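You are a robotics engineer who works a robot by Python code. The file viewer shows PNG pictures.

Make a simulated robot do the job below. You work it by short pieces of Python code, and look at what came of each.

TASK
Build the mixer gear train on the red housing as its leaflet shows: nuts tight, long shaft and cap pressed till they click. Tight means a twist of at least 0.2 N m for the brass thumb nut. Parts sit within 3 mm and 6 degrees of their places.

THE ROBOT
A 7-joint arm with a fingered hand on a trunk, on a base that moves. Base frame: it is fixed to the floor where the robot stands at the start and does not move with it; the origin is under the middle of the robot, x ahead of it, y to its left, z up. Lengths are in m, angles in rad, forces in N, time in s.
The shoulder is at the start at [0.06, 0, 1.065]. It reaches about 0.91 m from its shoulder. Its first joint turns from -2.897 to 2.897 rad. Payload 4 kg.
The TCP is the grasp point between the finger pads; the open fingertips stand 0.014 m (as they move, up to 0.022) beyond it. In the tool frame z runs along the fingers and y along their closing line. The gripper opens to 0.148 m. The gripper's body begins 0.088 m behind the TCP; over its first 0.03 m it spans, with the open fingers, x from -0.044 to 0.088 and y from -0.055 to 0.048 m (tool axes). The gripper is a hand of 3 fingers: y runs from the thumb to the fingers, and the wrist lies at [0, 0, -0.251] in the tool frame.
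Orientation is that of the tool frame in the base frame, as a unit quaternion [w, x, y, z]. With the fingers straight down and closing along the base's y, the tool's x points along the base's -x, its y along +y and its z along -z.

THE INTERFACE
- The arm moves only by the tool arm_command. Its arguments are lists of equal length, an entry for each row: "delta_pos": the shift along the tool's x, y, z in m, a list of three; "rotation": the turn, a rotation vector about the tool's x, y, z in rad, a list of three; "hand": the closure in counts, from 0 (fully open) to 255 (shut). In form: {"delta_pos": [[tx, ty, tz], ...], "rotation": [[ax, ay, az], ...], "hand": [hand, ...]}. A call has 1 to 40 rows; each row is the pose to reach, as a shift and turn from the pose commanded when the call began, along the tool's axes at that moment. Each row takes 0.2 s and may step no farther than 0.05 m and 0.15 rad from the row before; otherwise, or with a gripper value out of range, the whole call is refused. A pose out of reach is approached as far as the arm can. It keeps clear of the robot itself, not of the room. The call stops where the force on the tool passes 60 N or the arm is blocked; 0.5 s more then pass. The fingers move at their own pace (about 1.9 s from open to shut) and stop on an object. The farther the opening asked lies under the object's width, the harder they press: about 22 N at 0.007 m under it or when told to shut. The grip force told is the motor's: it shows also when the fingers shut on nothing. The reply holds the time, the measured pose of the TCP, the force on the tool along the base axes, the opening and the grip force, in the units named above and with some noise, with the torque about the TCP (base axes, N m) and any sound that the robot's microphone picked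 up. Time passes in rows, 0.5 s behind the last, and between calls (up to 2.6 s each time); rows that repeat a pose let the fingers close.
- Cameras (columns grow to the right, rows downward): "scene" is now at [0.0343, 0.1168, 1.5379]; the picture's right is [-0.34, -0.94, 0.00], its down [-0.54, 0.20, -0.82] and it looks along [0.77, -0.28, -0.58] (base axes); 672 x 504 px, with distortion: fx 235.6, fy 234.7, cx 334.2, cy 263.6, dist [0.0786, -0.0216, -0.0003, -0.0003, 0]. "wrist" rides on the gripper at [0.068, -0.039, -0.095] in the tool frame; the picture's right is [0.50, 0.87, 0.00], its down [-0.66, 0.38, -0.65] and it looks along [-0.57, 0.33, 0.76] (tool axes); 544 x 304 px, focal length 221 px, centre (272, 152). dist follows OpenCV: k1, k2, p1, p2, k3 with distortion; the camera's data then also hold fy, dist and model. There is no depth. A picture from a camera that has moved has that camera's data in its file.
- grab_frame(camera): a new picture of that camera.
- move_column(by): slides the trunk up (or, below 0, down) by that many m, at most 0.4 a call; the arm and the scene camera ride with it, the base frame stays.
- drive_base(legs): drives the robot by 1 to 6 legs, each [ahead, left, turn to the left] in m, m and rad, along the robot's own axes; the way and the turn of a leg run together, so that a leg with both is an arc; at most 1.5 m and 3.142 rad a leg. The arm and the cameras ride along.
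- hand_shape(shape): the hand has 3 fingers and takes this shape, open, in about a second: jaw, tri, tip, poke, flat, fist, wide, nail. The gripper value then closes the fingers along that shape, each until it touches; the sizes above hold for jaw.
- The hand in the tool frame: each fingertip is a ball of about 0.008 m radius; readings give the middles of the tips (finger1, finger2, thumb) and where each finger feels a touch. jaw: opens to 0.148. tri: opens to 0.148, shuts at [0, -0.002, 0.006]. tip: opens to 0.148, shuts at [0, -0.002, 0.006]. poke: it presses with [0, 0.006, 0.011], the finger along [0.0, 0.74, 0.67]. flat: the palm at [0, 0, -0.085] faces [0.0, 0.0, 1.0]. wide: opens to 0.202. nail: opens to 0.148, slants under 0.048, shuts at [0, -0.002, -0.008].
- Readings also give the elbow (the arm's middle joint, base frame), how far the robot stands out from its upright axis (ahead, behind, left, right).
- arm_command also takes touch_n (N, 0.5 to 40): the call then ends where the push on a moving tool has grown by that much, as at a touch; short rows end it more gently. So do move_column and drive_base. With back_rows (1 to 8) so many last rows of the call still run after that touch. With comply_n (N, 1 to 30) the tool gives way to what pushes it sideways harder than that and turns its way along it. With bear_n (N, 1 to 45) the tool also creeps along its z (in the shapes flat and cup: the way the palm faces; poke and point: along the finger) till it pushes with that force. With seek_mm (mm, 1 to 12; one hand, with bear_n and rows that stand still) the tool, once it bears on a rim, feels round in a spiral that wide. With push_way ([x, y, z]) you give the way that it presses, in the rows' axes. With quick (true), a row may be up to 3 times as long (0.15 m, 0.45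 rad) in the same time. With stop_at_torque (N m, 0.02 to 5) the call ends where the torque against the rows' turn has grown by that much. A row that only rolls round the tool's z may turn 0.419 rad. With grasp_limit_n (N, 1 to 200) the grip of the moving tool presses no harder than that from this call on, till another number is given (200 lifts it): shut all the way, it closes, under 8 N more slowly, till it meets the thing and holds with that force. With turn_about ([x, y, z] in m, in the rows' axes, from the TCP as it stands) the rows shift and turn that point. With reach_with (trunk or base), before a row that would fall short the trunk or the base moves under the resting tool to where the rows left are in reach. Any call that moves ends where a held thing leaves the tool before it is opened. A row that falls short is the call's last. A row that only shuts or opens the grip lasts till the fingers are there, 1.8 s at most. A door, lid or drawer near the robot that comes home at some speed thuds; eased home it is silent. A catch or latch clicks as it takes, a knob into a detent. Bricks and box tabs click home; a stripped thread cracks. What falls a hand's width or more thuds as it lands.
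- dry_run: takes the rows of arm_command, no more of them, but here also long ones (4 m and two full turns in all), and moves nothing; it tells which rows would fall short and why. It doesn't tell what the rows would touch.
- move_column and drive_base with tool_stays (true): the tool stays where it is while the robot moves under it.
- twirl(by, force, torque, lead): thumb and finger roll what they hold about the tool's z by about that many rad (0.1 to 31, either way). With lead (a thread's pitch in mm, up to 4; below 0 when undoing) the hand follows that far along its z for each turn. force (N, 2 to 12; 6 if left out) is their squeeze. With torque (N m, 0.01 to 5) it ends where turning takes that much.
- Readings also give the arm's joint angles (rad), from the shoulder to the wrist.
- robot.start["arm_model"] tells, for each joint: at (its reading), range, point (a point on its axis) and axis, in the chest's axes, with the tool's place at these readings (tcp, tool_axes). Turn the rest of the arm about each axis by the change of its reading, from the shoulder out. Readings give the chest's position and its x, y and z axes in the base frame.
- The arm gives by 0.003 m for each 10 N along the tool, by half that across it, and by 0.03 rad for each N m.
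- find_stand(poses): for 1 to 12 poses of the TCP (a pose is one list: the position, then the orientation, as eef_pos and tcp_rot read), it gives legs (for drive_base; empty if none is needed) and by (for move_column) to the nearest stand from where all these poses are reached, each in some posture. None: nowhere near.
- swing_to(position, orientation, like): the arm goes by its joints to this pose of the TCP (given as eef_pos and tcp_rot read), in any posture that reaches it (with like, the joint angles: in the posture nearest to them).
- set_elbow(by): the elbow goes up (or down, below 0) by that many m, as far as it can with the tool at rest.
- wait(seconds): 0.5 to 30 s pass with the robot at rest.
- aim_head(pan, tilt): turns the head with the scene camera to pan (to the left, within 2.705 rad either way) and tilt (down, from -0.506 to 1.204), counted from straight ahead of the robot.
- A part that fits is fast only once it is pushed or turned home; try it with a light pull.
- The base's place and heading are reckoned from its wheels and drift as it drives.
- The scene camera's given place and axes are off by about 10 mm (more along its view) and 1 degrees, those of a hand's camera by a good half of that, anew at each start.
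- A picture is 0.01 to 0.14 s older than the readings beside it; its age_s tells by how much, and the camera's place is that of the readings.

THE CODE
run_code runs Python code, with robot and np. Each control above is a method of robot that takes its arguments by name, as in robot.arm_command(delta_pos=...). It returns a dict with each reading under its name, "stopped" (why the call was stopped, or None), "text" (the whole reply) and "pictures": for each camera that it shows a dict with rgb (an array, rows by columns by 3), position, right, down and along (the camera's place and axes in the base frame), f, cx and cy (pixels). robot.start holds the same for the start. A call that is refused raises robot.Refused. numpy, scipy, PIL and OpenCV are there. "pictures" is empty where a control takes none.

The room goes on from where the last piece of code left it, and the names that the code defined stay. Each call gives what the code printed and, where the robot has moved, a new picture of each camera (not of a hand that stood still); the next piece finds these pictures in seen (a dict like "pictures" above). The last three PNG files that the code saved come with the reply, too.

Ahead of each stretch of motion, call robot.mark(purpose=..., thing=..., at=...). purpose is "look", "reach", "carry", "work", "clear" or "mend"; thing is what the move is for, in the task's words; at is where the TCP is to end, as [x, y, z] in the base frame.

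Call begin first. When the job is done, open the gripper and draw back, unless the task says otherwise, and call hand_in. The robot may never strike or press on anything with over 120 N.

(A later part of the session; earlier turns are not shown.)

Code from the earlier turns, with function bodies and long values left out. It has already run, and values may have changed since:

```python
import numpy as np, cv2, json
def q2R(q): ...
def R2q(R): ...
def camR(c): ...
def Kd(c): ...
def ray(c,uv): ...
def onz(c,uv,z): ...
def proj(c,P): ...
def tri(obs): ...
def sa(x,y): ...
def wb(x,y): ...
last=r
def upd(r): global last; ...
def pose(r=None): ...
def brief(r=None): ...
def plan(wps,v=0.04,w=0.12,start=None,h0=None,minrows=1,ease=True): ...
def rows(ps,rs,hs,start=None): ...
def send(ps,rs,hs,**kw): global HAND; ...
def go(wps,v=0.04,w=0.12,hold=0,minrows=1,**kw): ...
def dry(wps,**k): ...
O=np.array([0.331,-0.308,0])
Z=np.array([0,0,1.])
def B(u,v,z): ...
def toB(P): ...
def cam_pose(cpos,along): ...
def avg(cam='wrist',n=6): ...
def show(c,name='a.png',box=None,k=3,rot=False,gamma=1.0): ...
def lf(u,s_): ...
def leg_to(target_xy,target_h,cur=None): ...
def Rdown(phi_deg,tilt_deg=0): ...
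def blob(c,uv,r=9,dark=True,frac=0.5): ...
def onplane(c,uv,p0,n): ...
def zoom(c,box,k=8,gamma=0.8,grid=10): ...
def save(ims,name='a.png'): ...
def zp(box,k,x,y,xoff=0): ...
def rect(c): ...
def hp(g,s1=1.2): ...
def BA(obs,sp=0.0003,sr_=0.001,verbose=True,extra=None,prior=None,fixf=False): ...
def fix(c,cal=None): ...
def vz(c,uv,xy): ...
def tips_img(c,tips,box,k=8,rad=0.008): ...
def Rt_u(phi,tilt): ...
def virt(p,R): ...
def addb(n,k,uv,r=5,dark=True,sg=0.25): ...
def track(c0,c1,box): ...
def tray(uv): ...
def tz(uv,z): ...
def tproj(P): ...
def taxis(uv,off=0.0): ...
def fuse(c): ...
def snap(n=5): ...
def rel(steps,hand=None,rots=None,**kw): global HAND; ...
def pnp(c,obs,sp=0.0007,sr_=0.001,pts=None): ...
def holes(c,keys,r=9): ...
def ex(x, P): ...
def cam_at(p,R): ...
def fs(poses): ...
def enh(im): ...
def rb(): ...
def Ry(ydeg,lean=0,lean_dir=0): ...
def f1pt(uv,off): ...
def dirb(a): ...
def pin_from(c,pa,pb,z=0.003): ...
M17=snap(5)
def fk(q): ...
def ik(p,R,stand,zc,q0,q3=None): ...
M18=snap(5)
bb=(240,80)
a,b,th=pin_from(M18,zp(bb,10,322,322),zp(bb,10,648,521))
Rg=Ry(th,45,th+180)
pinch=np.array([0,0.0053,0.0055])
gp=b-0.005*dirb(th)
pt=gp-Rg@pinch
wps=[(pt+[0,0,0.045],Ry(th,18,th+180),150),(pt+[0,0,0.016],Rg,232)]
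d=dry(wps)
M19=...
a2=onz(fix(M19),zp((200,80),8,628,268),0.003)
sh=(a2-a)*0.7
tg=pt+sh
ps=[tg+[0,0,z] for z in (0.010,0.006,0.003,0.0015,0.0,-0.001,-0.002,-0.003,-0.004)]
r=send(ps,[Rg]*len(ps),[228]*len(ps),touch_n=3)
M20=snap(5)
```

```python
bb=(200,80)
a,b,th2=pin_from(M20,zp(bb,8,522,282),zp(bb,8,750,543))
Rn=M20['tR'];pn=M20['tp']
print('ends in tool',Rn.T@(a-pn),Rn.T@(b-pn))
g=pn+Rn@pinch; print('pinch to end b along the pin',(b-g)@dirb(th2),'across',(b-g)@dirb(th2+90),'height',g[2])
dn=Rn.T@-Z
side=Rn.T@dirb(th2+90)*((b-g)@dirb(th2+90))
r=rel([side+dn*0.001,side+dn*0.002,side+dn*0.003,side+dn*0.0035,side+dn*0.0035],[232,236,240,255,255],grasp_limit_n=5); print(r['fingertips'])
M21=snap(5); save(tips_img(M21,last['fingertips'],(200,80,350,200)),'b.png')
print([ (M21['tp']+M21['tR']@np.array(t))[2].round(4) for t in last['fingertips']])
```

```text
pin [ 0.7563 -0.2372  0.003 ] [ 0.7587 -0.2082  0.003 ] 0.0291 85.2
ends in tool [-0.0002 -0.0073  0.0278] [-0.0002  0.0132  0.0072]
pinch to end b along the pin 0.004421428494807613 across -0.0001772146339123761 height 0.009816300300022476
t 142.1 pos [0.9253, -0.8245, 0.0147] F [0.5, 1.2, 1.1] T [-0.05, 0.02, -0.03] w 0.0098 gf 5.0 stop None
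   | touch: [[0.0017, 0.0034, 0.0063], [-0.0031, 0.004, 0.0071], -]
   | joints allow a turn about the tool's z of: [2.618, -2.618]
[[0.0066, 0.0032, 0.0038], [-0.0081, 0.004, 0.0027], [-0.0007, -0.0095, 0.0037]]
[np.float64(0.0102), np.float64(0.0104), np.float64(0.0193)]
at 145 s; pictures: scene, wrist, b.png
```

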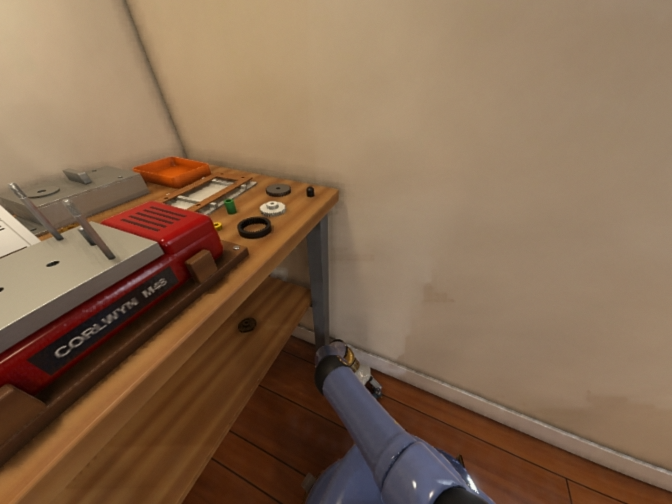

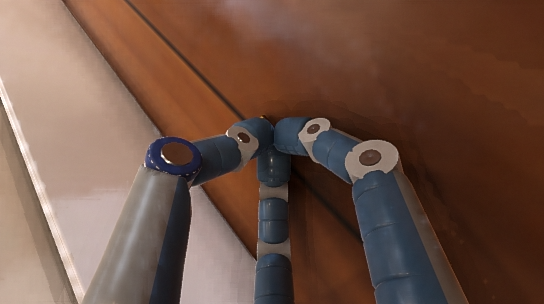

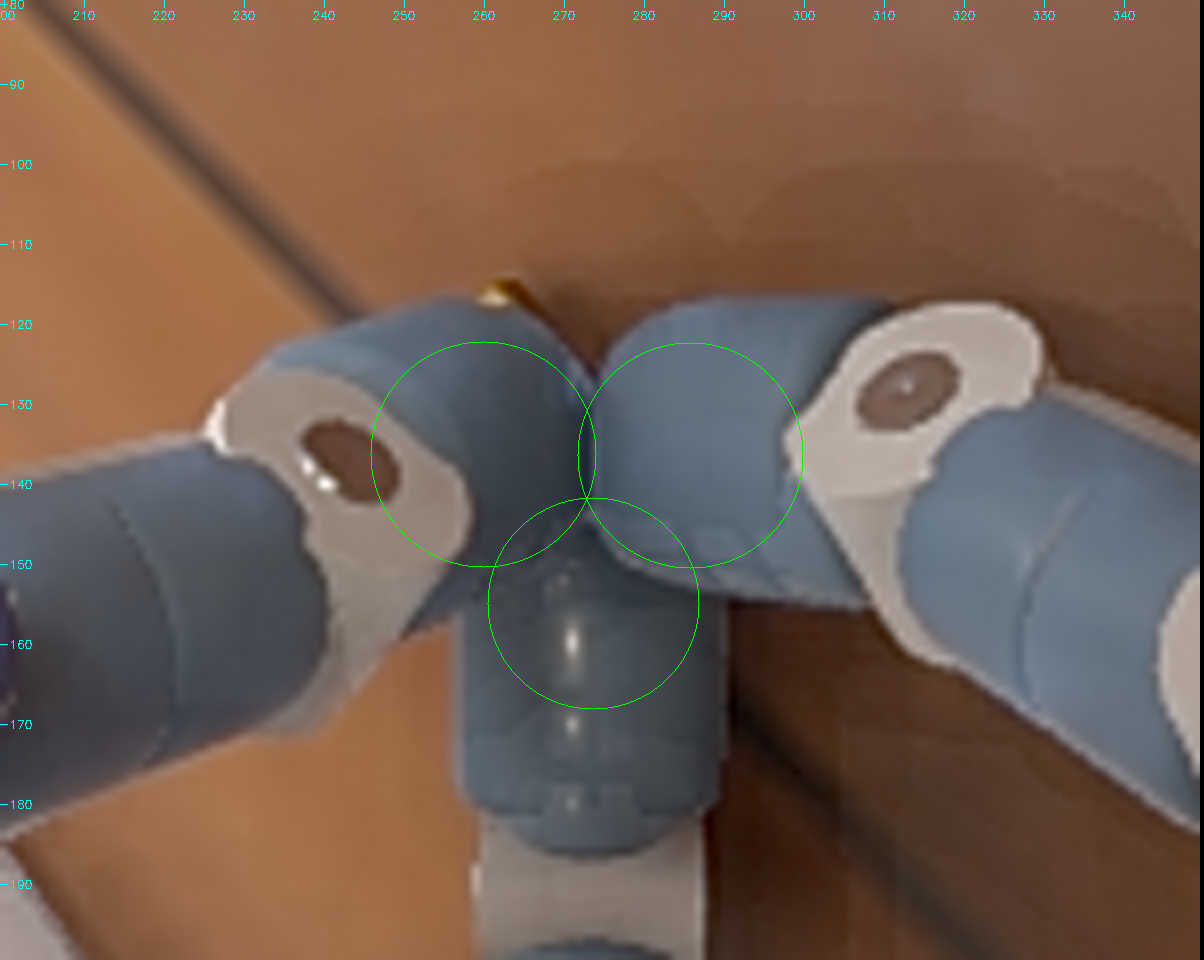

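```python
r=rel([dn*-0.003,dn*-0.008,dn*-0.014],255); print(r['fingertips'])
M22=snap(5); save(tips_img(M22,last['fingertips'],(200,80,350,200)),'b.png')
```

```text
t 148.3 pos [0.9257, -0.8236, 0.0278] F [-0.1, -0.3, -0.2] T [-0.02, 0.01, -0.03] w 0.0097 gf 5.3 stop None
   | touch: [-, [-0.0026, 0.0057, 0.0082], -]
   | joints allow a turn about the tool's z of: [2.793, -2.618]
[[0.0071, 0.0045, 0.0041], [-0.0081, 0.004, 0.0027], [-0.0007, -0.0095, 0.0037]]
at 151 s; pictures: scene, wrist, b.png
```

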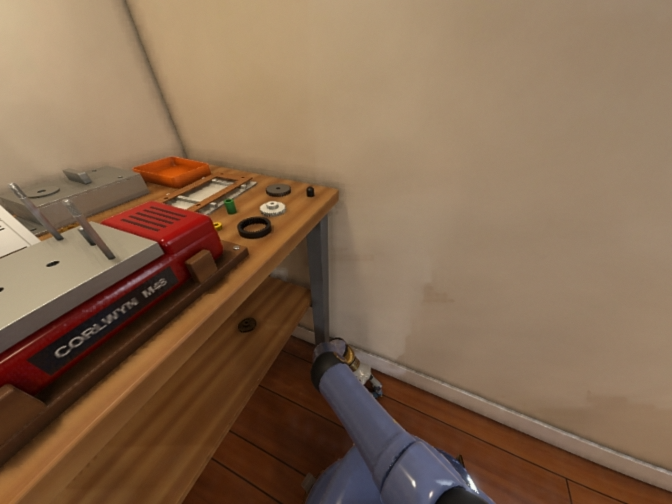

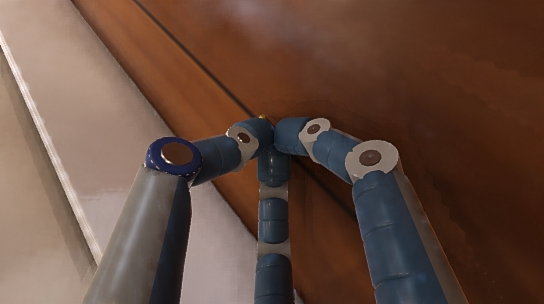

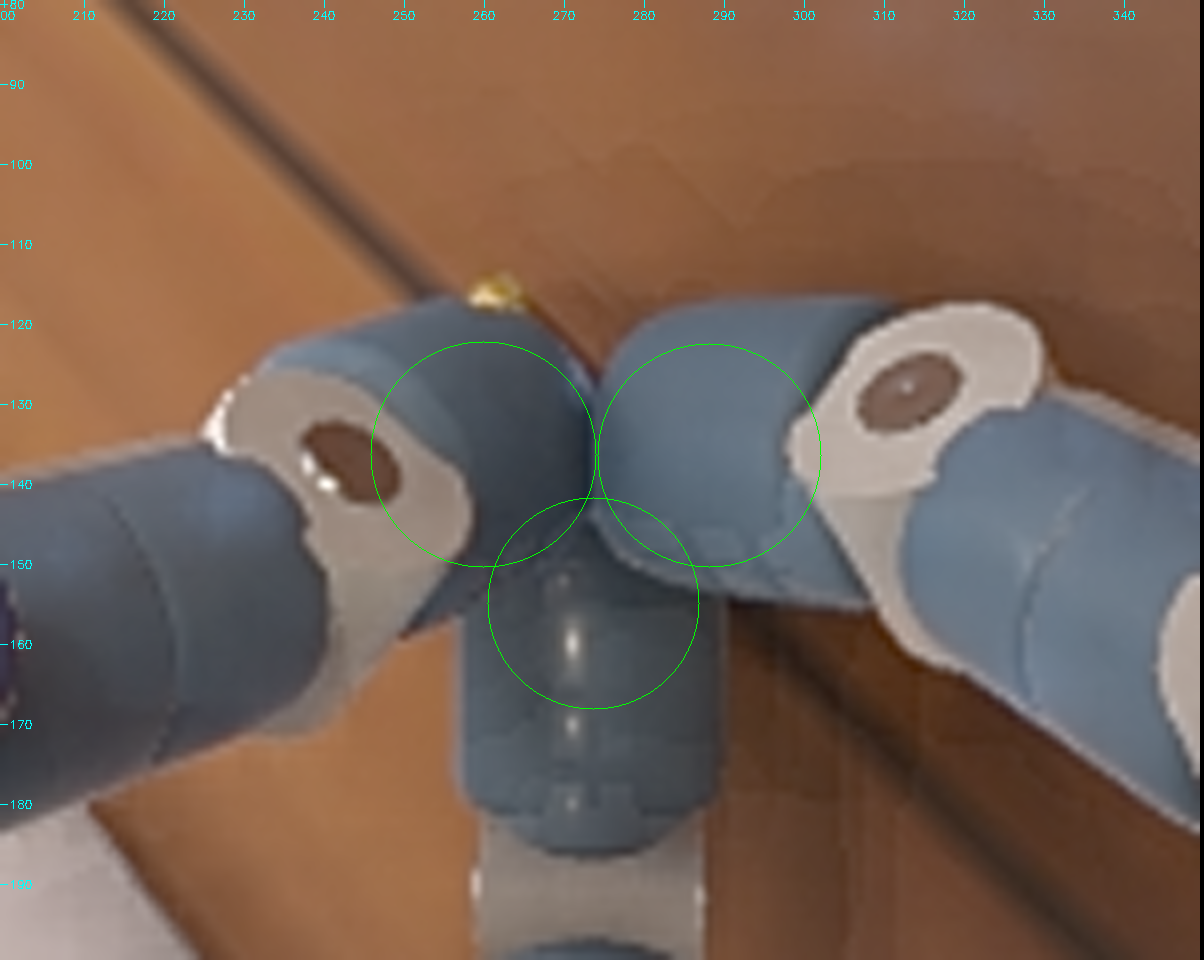

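```python
ea=M21['tR'].T@(a-M21['tp']); eb=M21['tR'].T@(b-M21['tp']); print(ea,eb,tproj(ea))
last['eef_pos']=M22['tp'].tolist()
p,R=M22['tp'],M22['tR']
e_pin=(ea-eb)/np.linalg.norm(ea-eb)
a_now=p+R@ea
wps=[]
for ln in np.linspace(40,-45,18):
    Rk=Ry(th,ln,th+180); ak=a_now.copy(); ak[2]=a_now[2]+(0.008-a_now[2])*max(0,(20-ln)/65)
    wps.append((ak-Rk@ea,Rk,255))
print(wps[-1][1]@e_pin,a_now)
d=dry(wps)
if 'every row' in d['text']:
    robot.mark(purpose='mend',thing='dropped brass dowel',at=wps[-1][0].tolist())
    r=go(wps,w=0.07); print(r['fingertips'],r['joint angles'])
    M23=snap(5); save(tips_img(M23,last['fingertips'],(200,80,350,200)),'b.png')
    S10=avg('scene',6); uv=proj(S10,M23['tp'])[0].astype(int); save(zoom(S10,(uv[0]-40,uv[1]-40,uv[0]+40,uv[1]+30),12,0.6),'a.png')
```

```text
[-0.0004 -0.0086  0.0259] [-0.0004  0.0119  0.0053] [[262.6995 115.7688]]
[ 0.0005  0.0012 -1.    ] [ 0.9133 -0.845   0.0162]
every row is in reach
fingertips at the last pose, as now bent (base frame): [[0.904, -0.847, 0.032], [0.916, -0.855, 0.033], [0.905, -0.859, 0.023]]
t 158.9 pos [0.9078, -0.8557, 0.0323] F [0.4, 0.8, 0.0] T [0.0, 0.02, -0.03] w 0.0098 gf 5.1 stop None
   | touch: [-, [-0.0026, 0.0027, 0.0066], -]
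   | joints allow a turn about the tool's z of: [6.109, -1.745]
[[0.0071, 0.0045, 0.0041], [-0.0081, 0.004, 0.0027], [-0.0007, -0.0095, 0.0037]] [1.105, 1.784, 0.634, 1.66, -0.232, 0.248, -2.054]
at 166 s; pictures: scene, wrist, b.png, a.png
```

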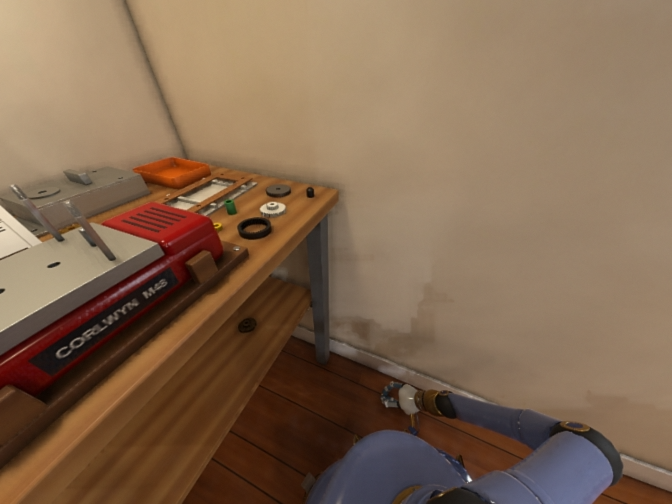

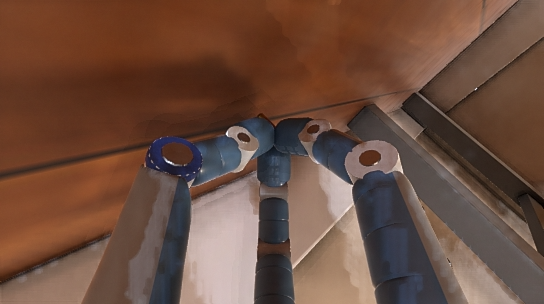

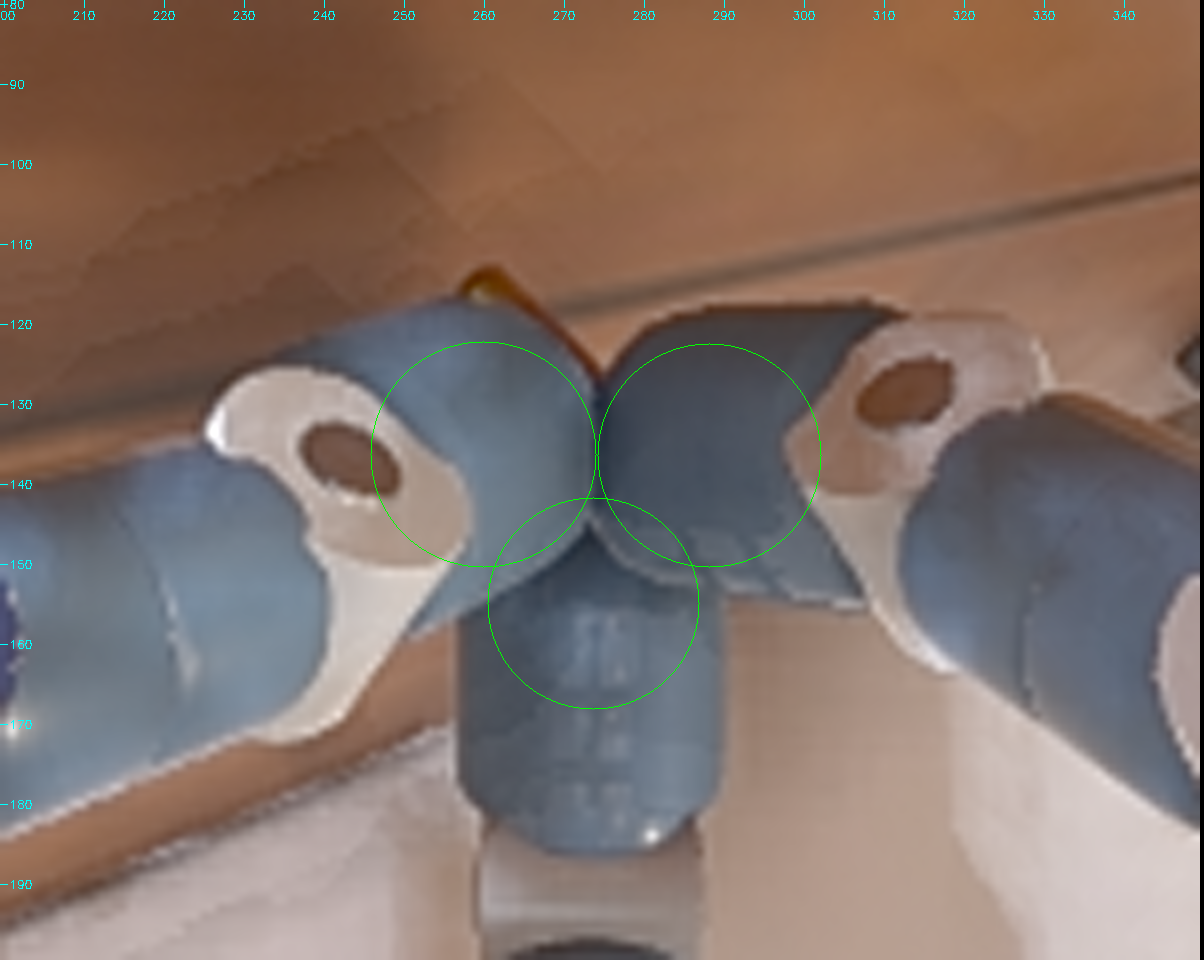

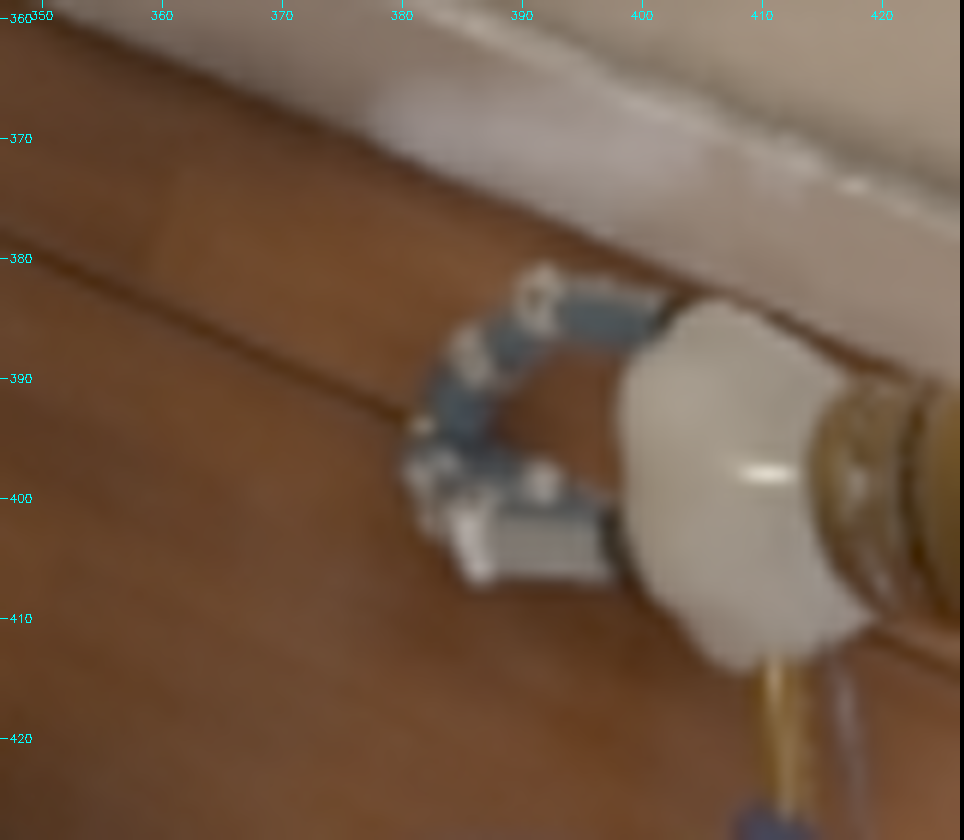

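```python
print(toB(last['elbow']))
p,R=M23['tp'],M23['tR']; print(p+R@ea,R@e_pin)
dn=R.T@-Z; h=(p+R@ea)[2]
r=rel([dn*x for x in np.r_[np.linspace(0.002,h-0.0015,4),h-0.0008,h,h+0.0005]],255); print(r['fingertips'])
M24=snap(3); save([zoom(M23,(240,100,300,150),10,0.5),zoom(M24,(240,100,300,150),10,0.5)],'b.png'); print(M24['tp']+M24['tR']@ea)
```

```text
[ 0.6276 -0.5935  0.4686]
[ 0.9142 -0.8457  0.0076] [ 0.005  -0.0027 -1.    ]
t 169.6 pos [0.907, -0.8549, 0.0243] F [-0.2, 0.1, -0.4] T [0.0, -0.01, 0.02] w 0.0098 gf 4.7 stop None
   | touch: [-, [-0.0032, 0.004, 0.0077], -]
   | joints allow a turn about the tool's z of: [6.109, -1.571]
[[0.0071, 0.0045, 0.0041], [-0.0081, 0.004, 0.0027], [-0.0007, -0.0095, 0.0037]]
[ 0.9136 -0.8442 -0.0011]
at 172 s; pictures: scene, wrist, b.png
```

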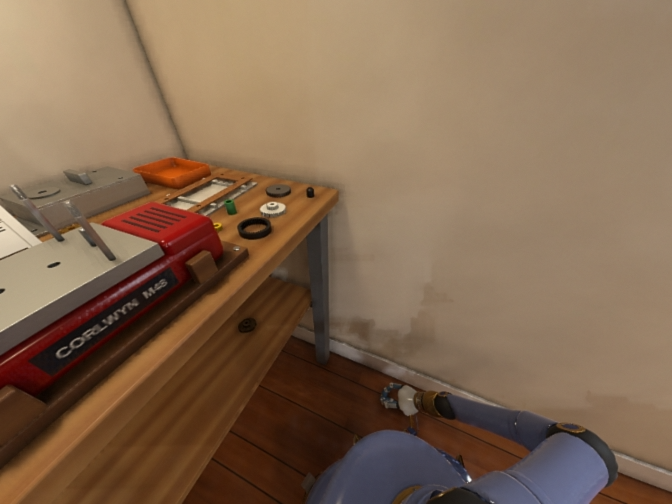

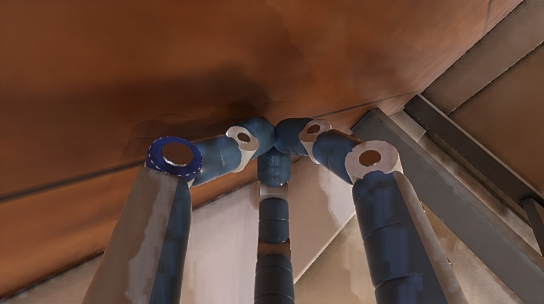

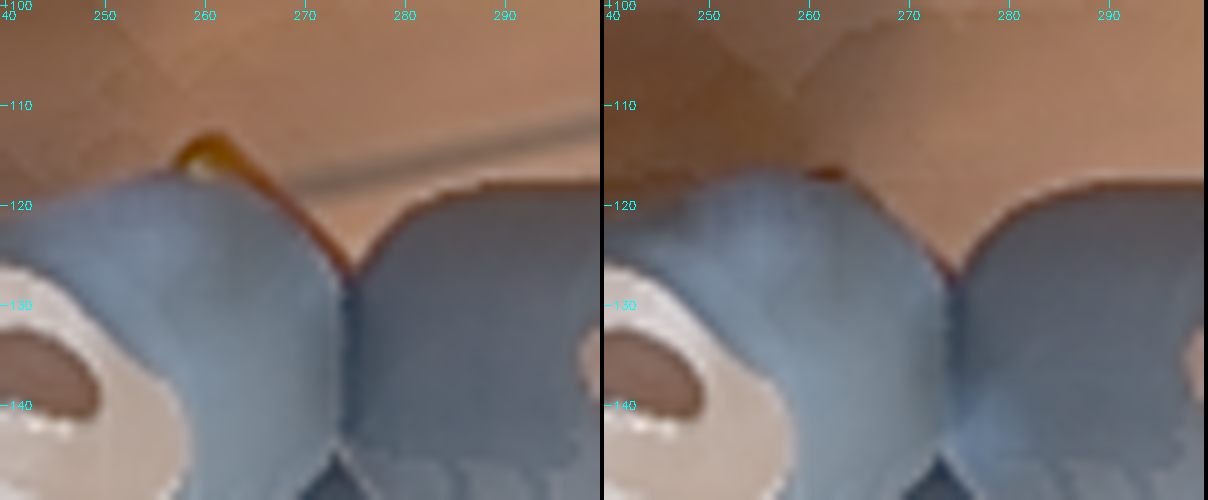

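```python
p,R=M24['tp'],M24['tR']; dn=R.T@-Z; bk=R.T@(-dirb(th))
robot.mark(purpose='mend',thing='dropped brass dowel',at=(p-0.025*dirb(th)+0.012*Z).tolist())
r=rel([0*dn,0.001*bk,0.004*bk-0.001*dn,0.012*bk-0.004*dn,0.022*bk-0.012*dn,0.026*bk-0.02*dn],[239,239,239,236,228,220]); print(r['fingertips'])
M25=snap(3); show(M25,'a.png',k=3,gamma=0.6)
```

```text
t 174.0 pos [0.8935, -0.8768, 0.0442] F [-0.4, -0.6, -0.1] T [-0.01, 0.0, -0.02] w 0.0202 gf 0.1 stop None
   | joints allow a turn about the tool's z of: [6.109, -1.571]
[[0.0164, 0.0091, 0.0062], [-0.0154, 0.009, 0.0059], [0.0005, -0.0188, 0.0057]]
at 174 s; pictures: scene, wrist, a.png
```

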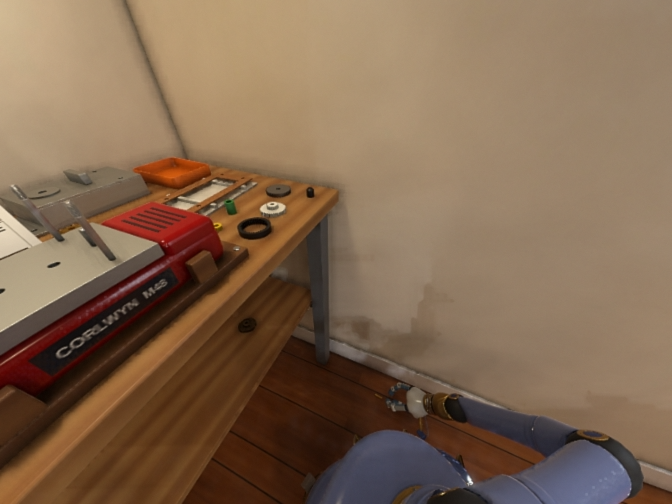

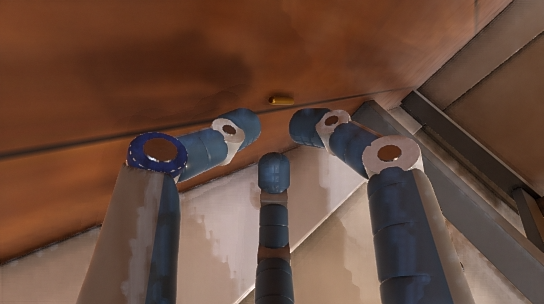

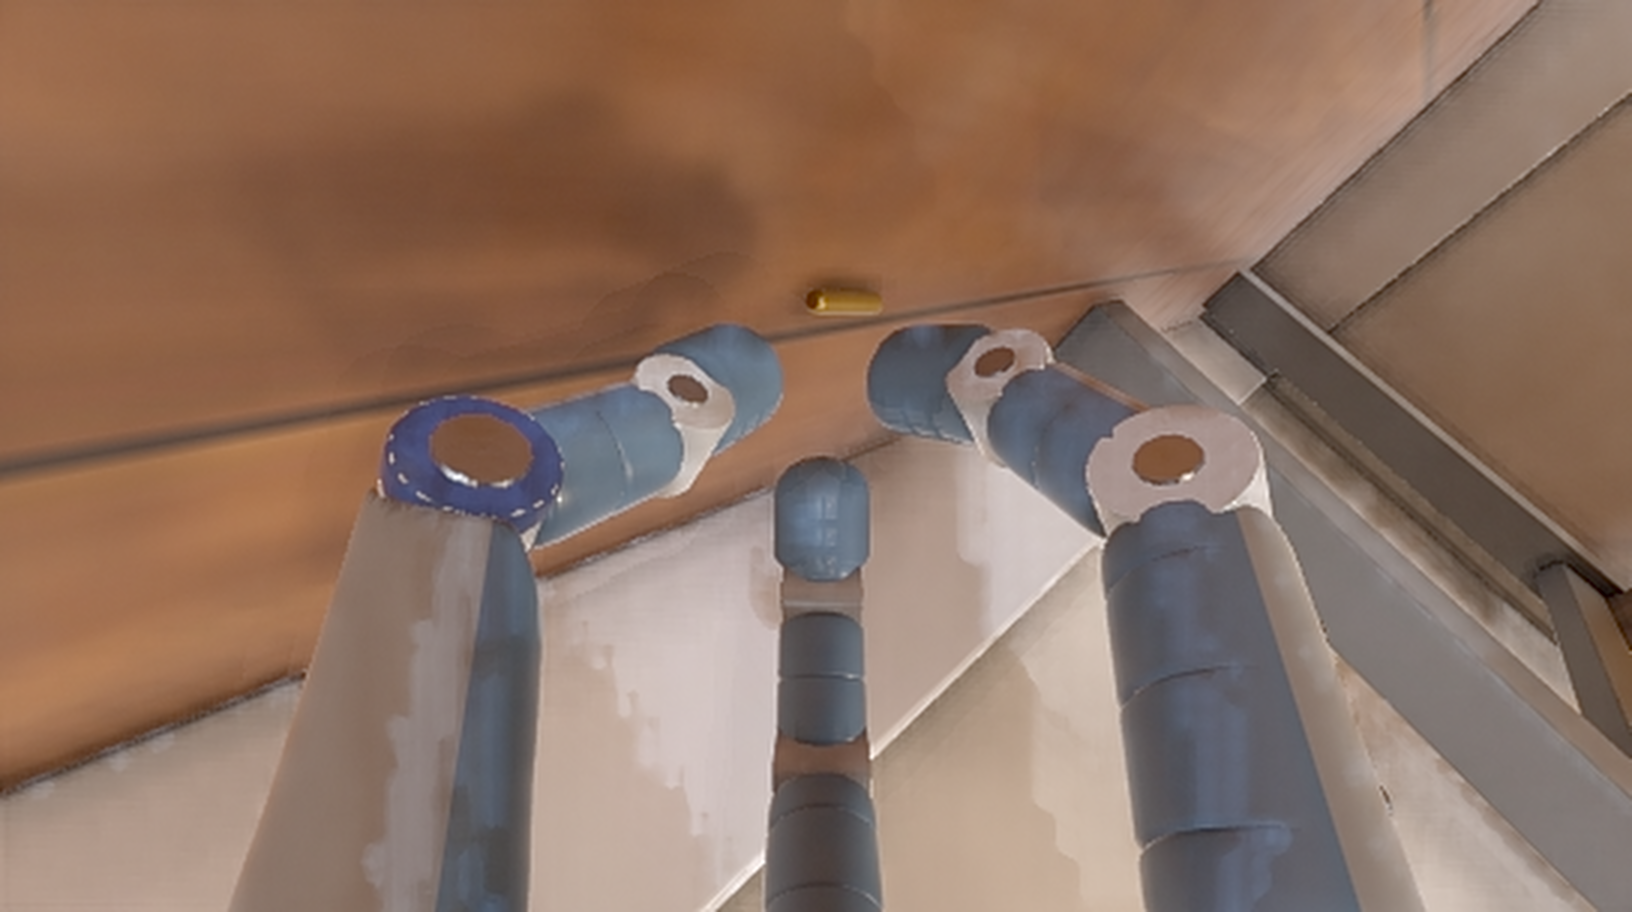

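```python
save(zoom(M25,(260,88,305,112),24,0.6,5),'a.png')
a,b,th=pin_from(M25,(271.2,99.6),(292.0,100.6))
last['eef_pos']=M25['tp'].tolist()
pc=(a+b)/2
wps=[(pc+[0,0,0.05]-0.02*dirb(th),Ry(th,-25,th+180),200),(pc+[0,0,0.05],Ry(th,0,th+180),190)]
d=dry(wps)
if 'every row' in d['text']:
    robot.mark(purpose='mend',thing='dropped brass dowel',at=(b+[0,0,0.015]).tolist())
    r=go(wps,w=0.11)
    M26=snap(3); save(zoom(M26,(220,70,330,160),10,0.6),'b.png')
```

```text
pin [ 0.7562 -0.2362  0.003 ] [ 0.7599 -0.2057  0.003 ] 0.0307 83.1
every row is in reach
fingertips at the last pose, as now bent (base frame): [[0.914, -0.817, 0.047], [0.941, -0.834, 0.047], [0.913, -0.848, 0.047]]
t 176.1 pos [0.9231, -0.8326, 0.0534] F [-0.2, -0.6, -0.4] T [-0.01, 0.02, 0.0] w 0.0368 gf 0.1 stop None
   | joints allow a turn about the tool's z of: [5.236, -3.142]
at 176 s; pictures: scene, wrist, a.png, b.png
```

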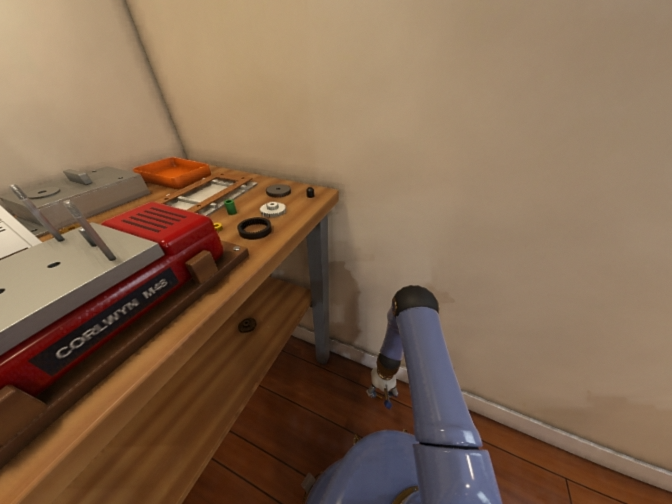

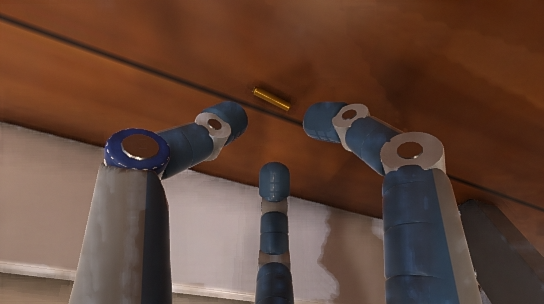

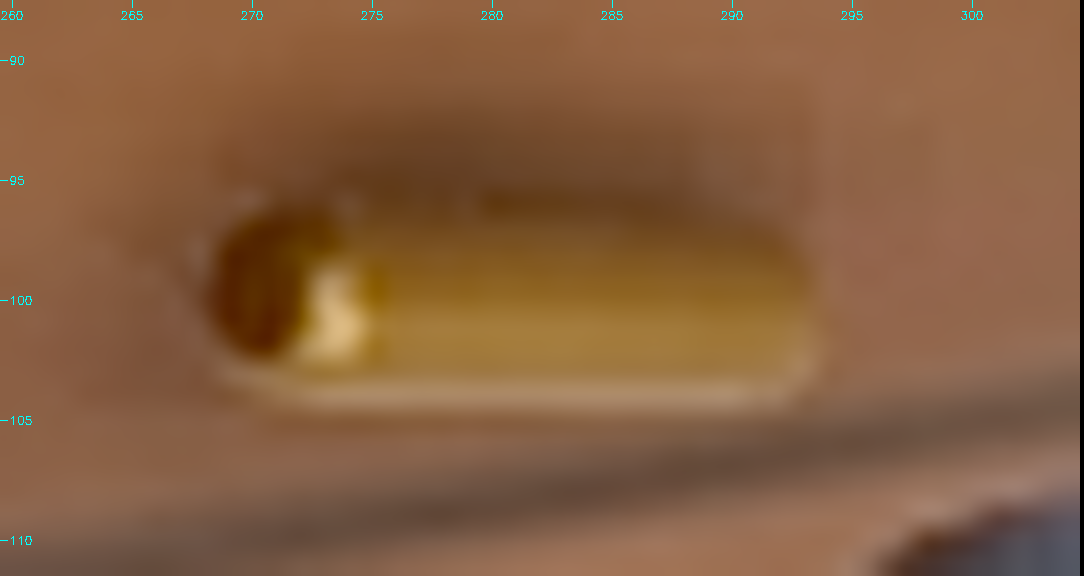

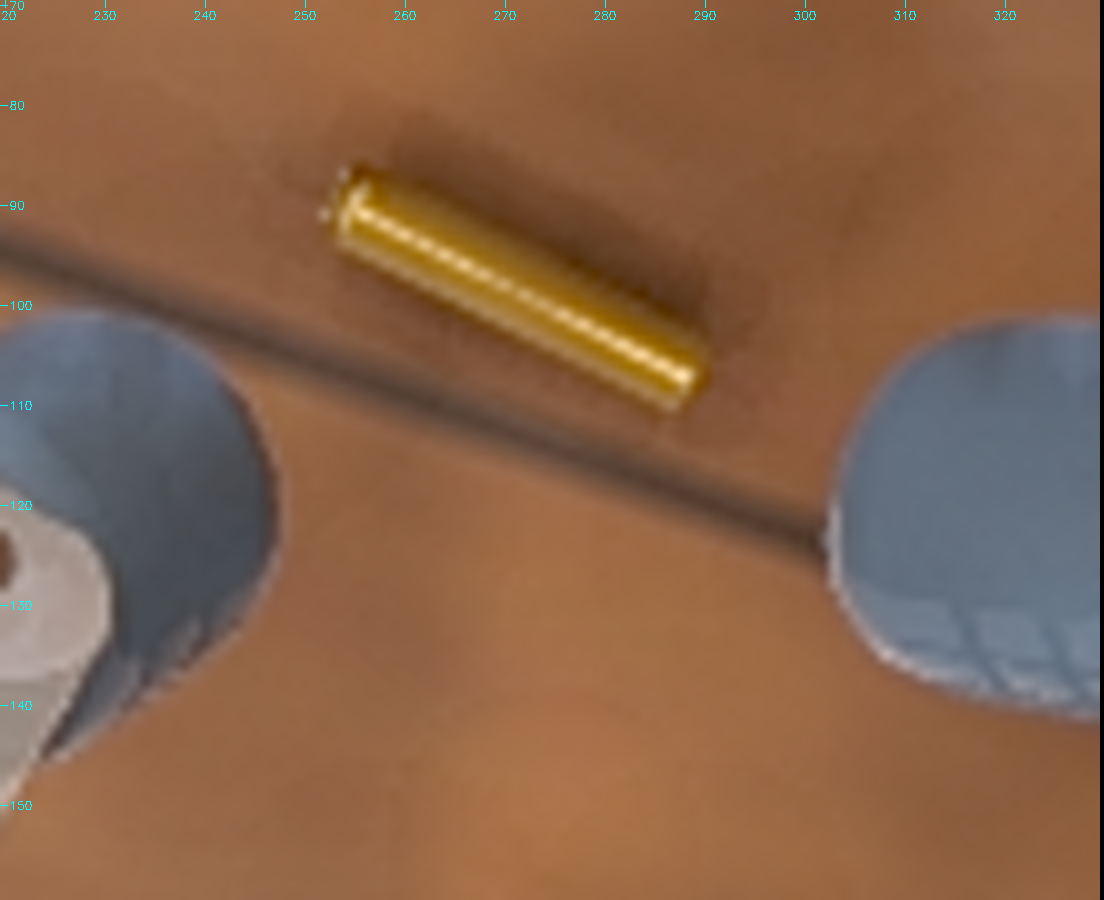

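```python
bb=(220,70)
a,b,th=pin_from(M26,zp(bb,10,347,200),zp(bb,10,692,386))
last['eef_pos']=M26['tp'].tolist()
LN=47
Rg=Ry(th,LN,th+180)
pinch=np.array([0,0.0045,0.0045])
gp=b-0.0045*dirb(th); gp[2]=0.008
pt=gp-Rg@pinch; print('wrist',toB(pt-0.251*Rg[:,2]))
robot.mark(purpose='mend',thing='dropped brass dowel',at=pt.tolist())
r=go([(pt+[0,0,0.03],Ry(th,25,th+180),220),(pt+[0,0,0.009],Rg,229)],v=0.02,w=0.1,hold=1)
Rn=pose()[1];dn=Rn.T@-Z
r=rel([dn*x for x in (0.004,0.0065,0.008,0.009,0.010,0.011,0.012)],229,touch_n=4); print(r['fingertips'])
M27=snap(3); save(tips_img(M27,last['fingertips'],(200,80,350,200)),'b.png')
print([ (M27['tp']+M27['tR']@np.array(t))[2].round(4) for t in last['fingertips']])
```

```text
pin [ 0.756  -0.2374  0.003 ] [ 0.7598 -0.2084  0.003 ] 0.0293 82.5
wrist [ 0.7831 -0.0306  0.1855]
t 178.6 pos [0.9259, -0.8266, 0.0236] F [-1.0, 0.8, -0.8] T [-0.02, -0.02, 0.0] w 0.0152 gf 0.1 stop None
   | joints allow a turn about the tool's z of: [2.967, -2.618]
t 180.0 pos [0.9264, -0.8251, 0.0168] F [-0.9, -1.8, 4.1] T [0.0, 0.02, -0.01] w 0.0165 gf 0.0 stop stopped in row 4: the force on the tool changed by as much as was asked; the commanded pose now lies on the row's line, as far along as the tool got
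   | touch: [[0.0151, 0.0128, 0.0112], [-0.0148, 0.013, 0.0108], -]
   | joints allow a turn about the tool's z of: [3.84, -2.618]
   | stopped in row 4: the force on the tool changed by as much as was asked; the commanded pose now lies on the row's line, as far along as the tool got
[[0.0143, 0.0071, 0.0044], [-0.0129, 0.0074, 0.0048], [0.0007, -0.0166, 0.006]]
[np.float64(0.0088), np.float64(0.0085), np.float64(0.0252)]
at 180 s; pictures: scene, wrist, b.png
```

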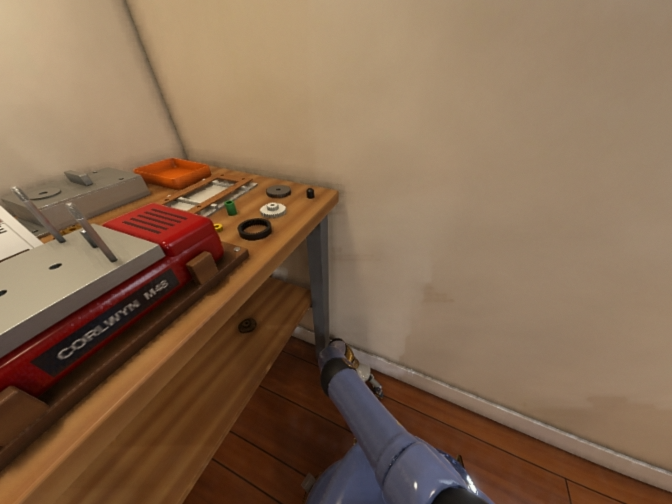

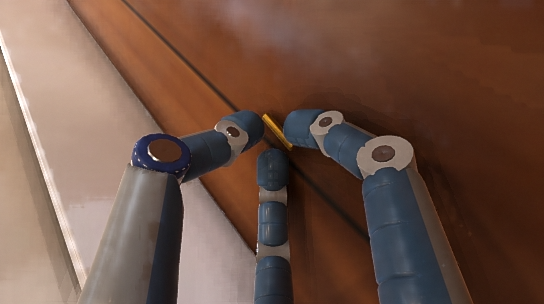

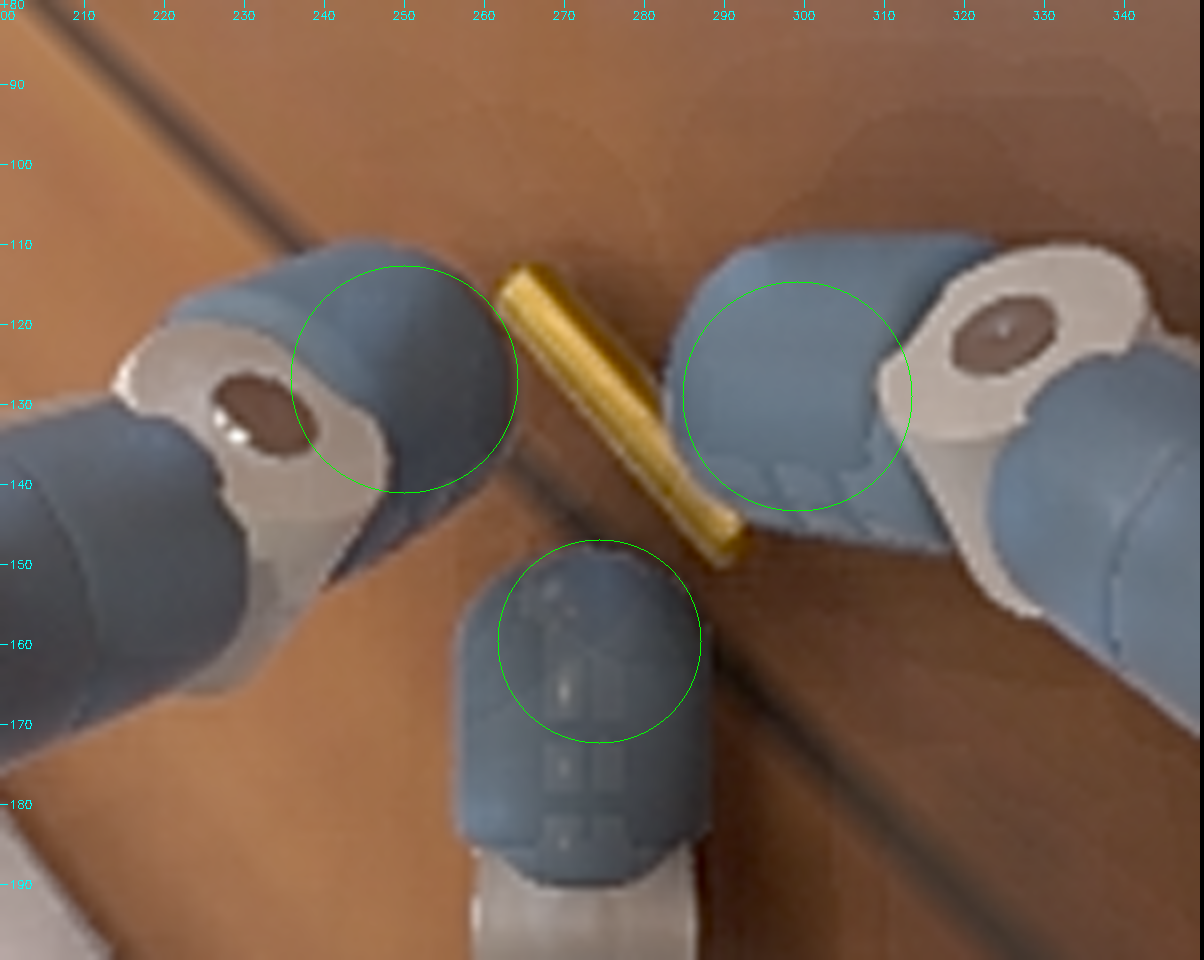

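```python
bb=(200,80)
a,b,th2=pin_from(M27,zp(bb,8,517,281),zp(bb,8,732,549))
Rn=M27['tR'];pn=M27['tp']
g=pn+Rn@pinch; print('pinch to end b',(b-g)@dirb(th2),'across',(b-g)@dirb(th2+90))
dn=Rn.T@-Z
r=rel([0*dn,0.0012*dn,0.0012*dn,0.0024*dn,0.0024*dn,0.0032*dn],[235,235,241,241,255,255],grasp_limit_n=6); print(r['fingertips'])
M28=snap(3); save(tips_img(M28,last['fingertips'],(200,80,350,200)),'b.png')
print([ (M28['tp']+M28['tR']@np.array(t))[2].round(4) for t in last['fingertips']])
```

```text
pin [ 0.7563 -0.2389  0.003 ] [ 0.7606 -0.21    0.003 ] 0.0293 81.6
pinch to end b 0.003375994830257152 across -0.001403644015419903
t 187.0 pos [0.9264, -0.8254, 0.0142] F [0.5, -0.2, 2.0] T [-0.04, 0.02, 0.01] w 0.0121 gf 6.1 stop None
   | touch: [[0.0031, 0.0043, 0.0074], [-0.0023, 0.0034, 0.0073], -]
   | joints allow a turn about the tool's z of: [3.84, -2.618]
[[0.0068, 0.0024, 0.0032], [-0.0069, 0.0027, 0.0032], [-0.0002, -0.009, 0.0037]]
[np.float64(0.01), np.float64(0.0098), np.float64(0.018)]
at 189 s; pictures: scene, wrist, b.png
```

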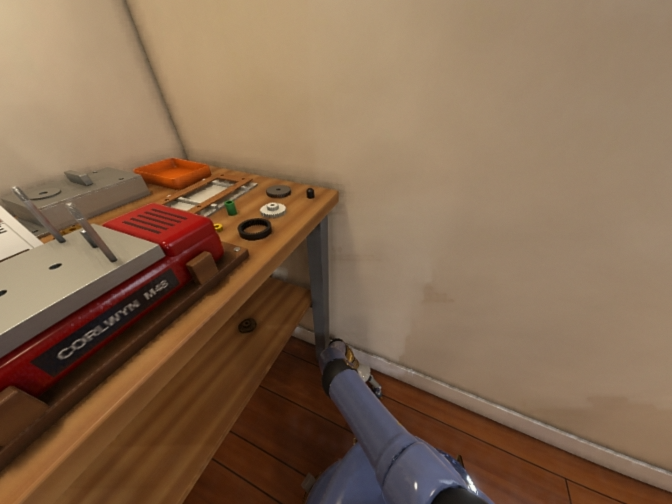

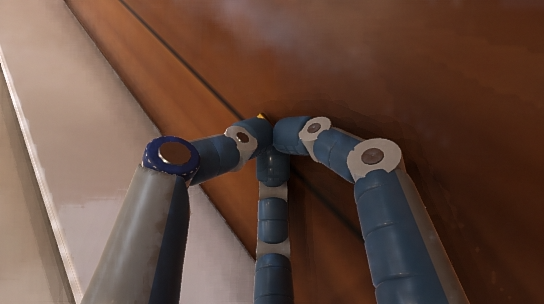

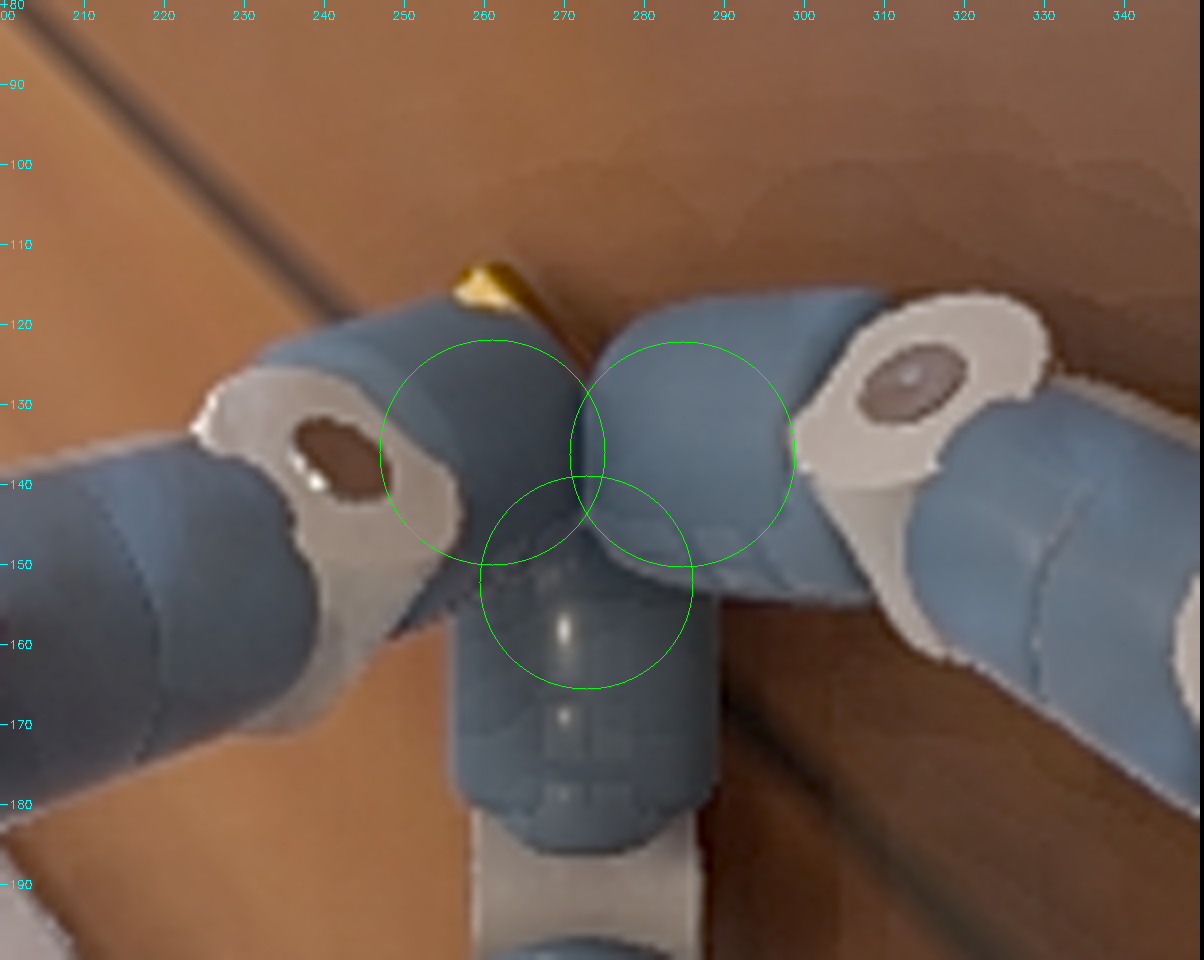

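```python
a3=onz(fix(M28),zp((200,80),8,482,277),0.003); print(toB(a3),toB(a))
R8=M28['tR'];ea=R8.T@(a3-M28['tp']); e_pin=R8.T@(-dirb(th2)); print(ea,e_pin)
last['eef_pos']=M28['tp'].tolist()
p,R=M28['tp'],M28['tR']
wps=[(p+[0,0,0.004],R,255),(p+[0,0,0.011],R,255)]
a_now=p+R@ea+[0,0,0.011]
for ln in np.linspace(LN-5,LN-97,19):
    Rk=Ry(th,ln,th+180); ak=a_now.copy(); ak[2]=a_now[2]+(0.007-a_now[2])*max(0,(20-ln)/70)
    wps.append((ak-Rk@ea,Rk,255))
print(toB(O+wps[-1][1]@e_pin))
robot.mark(purpose='mend',thing='dropped brass dowel',at=wps[-1][0].tolist())
r=go(wps,v=0.005,w=0.08) if False else None
ps,rs,hs=plan(wps[2:],w=0.08,start=(wps[1][0],R))
r=send([wps[0][0],wps[1][0]]+ps,[R,R]+rs,[255,255]+hs); print(r['fingertips'])
M29=snap(3); save([zoom(M28,(240,100,300,150),10,0.5),zoom(M29,(240,100,300,150),10,0.5)],'b.png')
```

```text
[ 0.7565 -0.2399  0.003 ] [ 0.7563 -0.2389  0.003 ]
[-0.0012 -0.0104  0.0274] [ 0.0189 -0.6794  0.7335]
[-0.0025  0.1266 -0.992 ]
t 195.1 pos [0.9028, -0.8609, 0.0317] F [-0.7, 0.2, 0.3] T [-0.02, -0.03, -0.05] w 0.0114 gf 5.7 stop None
   | touch: [-, [-0.0017, 0.0028, 0.008], -]
   | joints allow a turn about the tool's z of: [6.109, -1.396]
[[0.0068, 0.0024, 0.0032], [-0.0069, 0.0027, 0.0032], [-0.0002, -0.009, 0.0037]]
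at 197 s; pictures: scene, wrist, b.png
```

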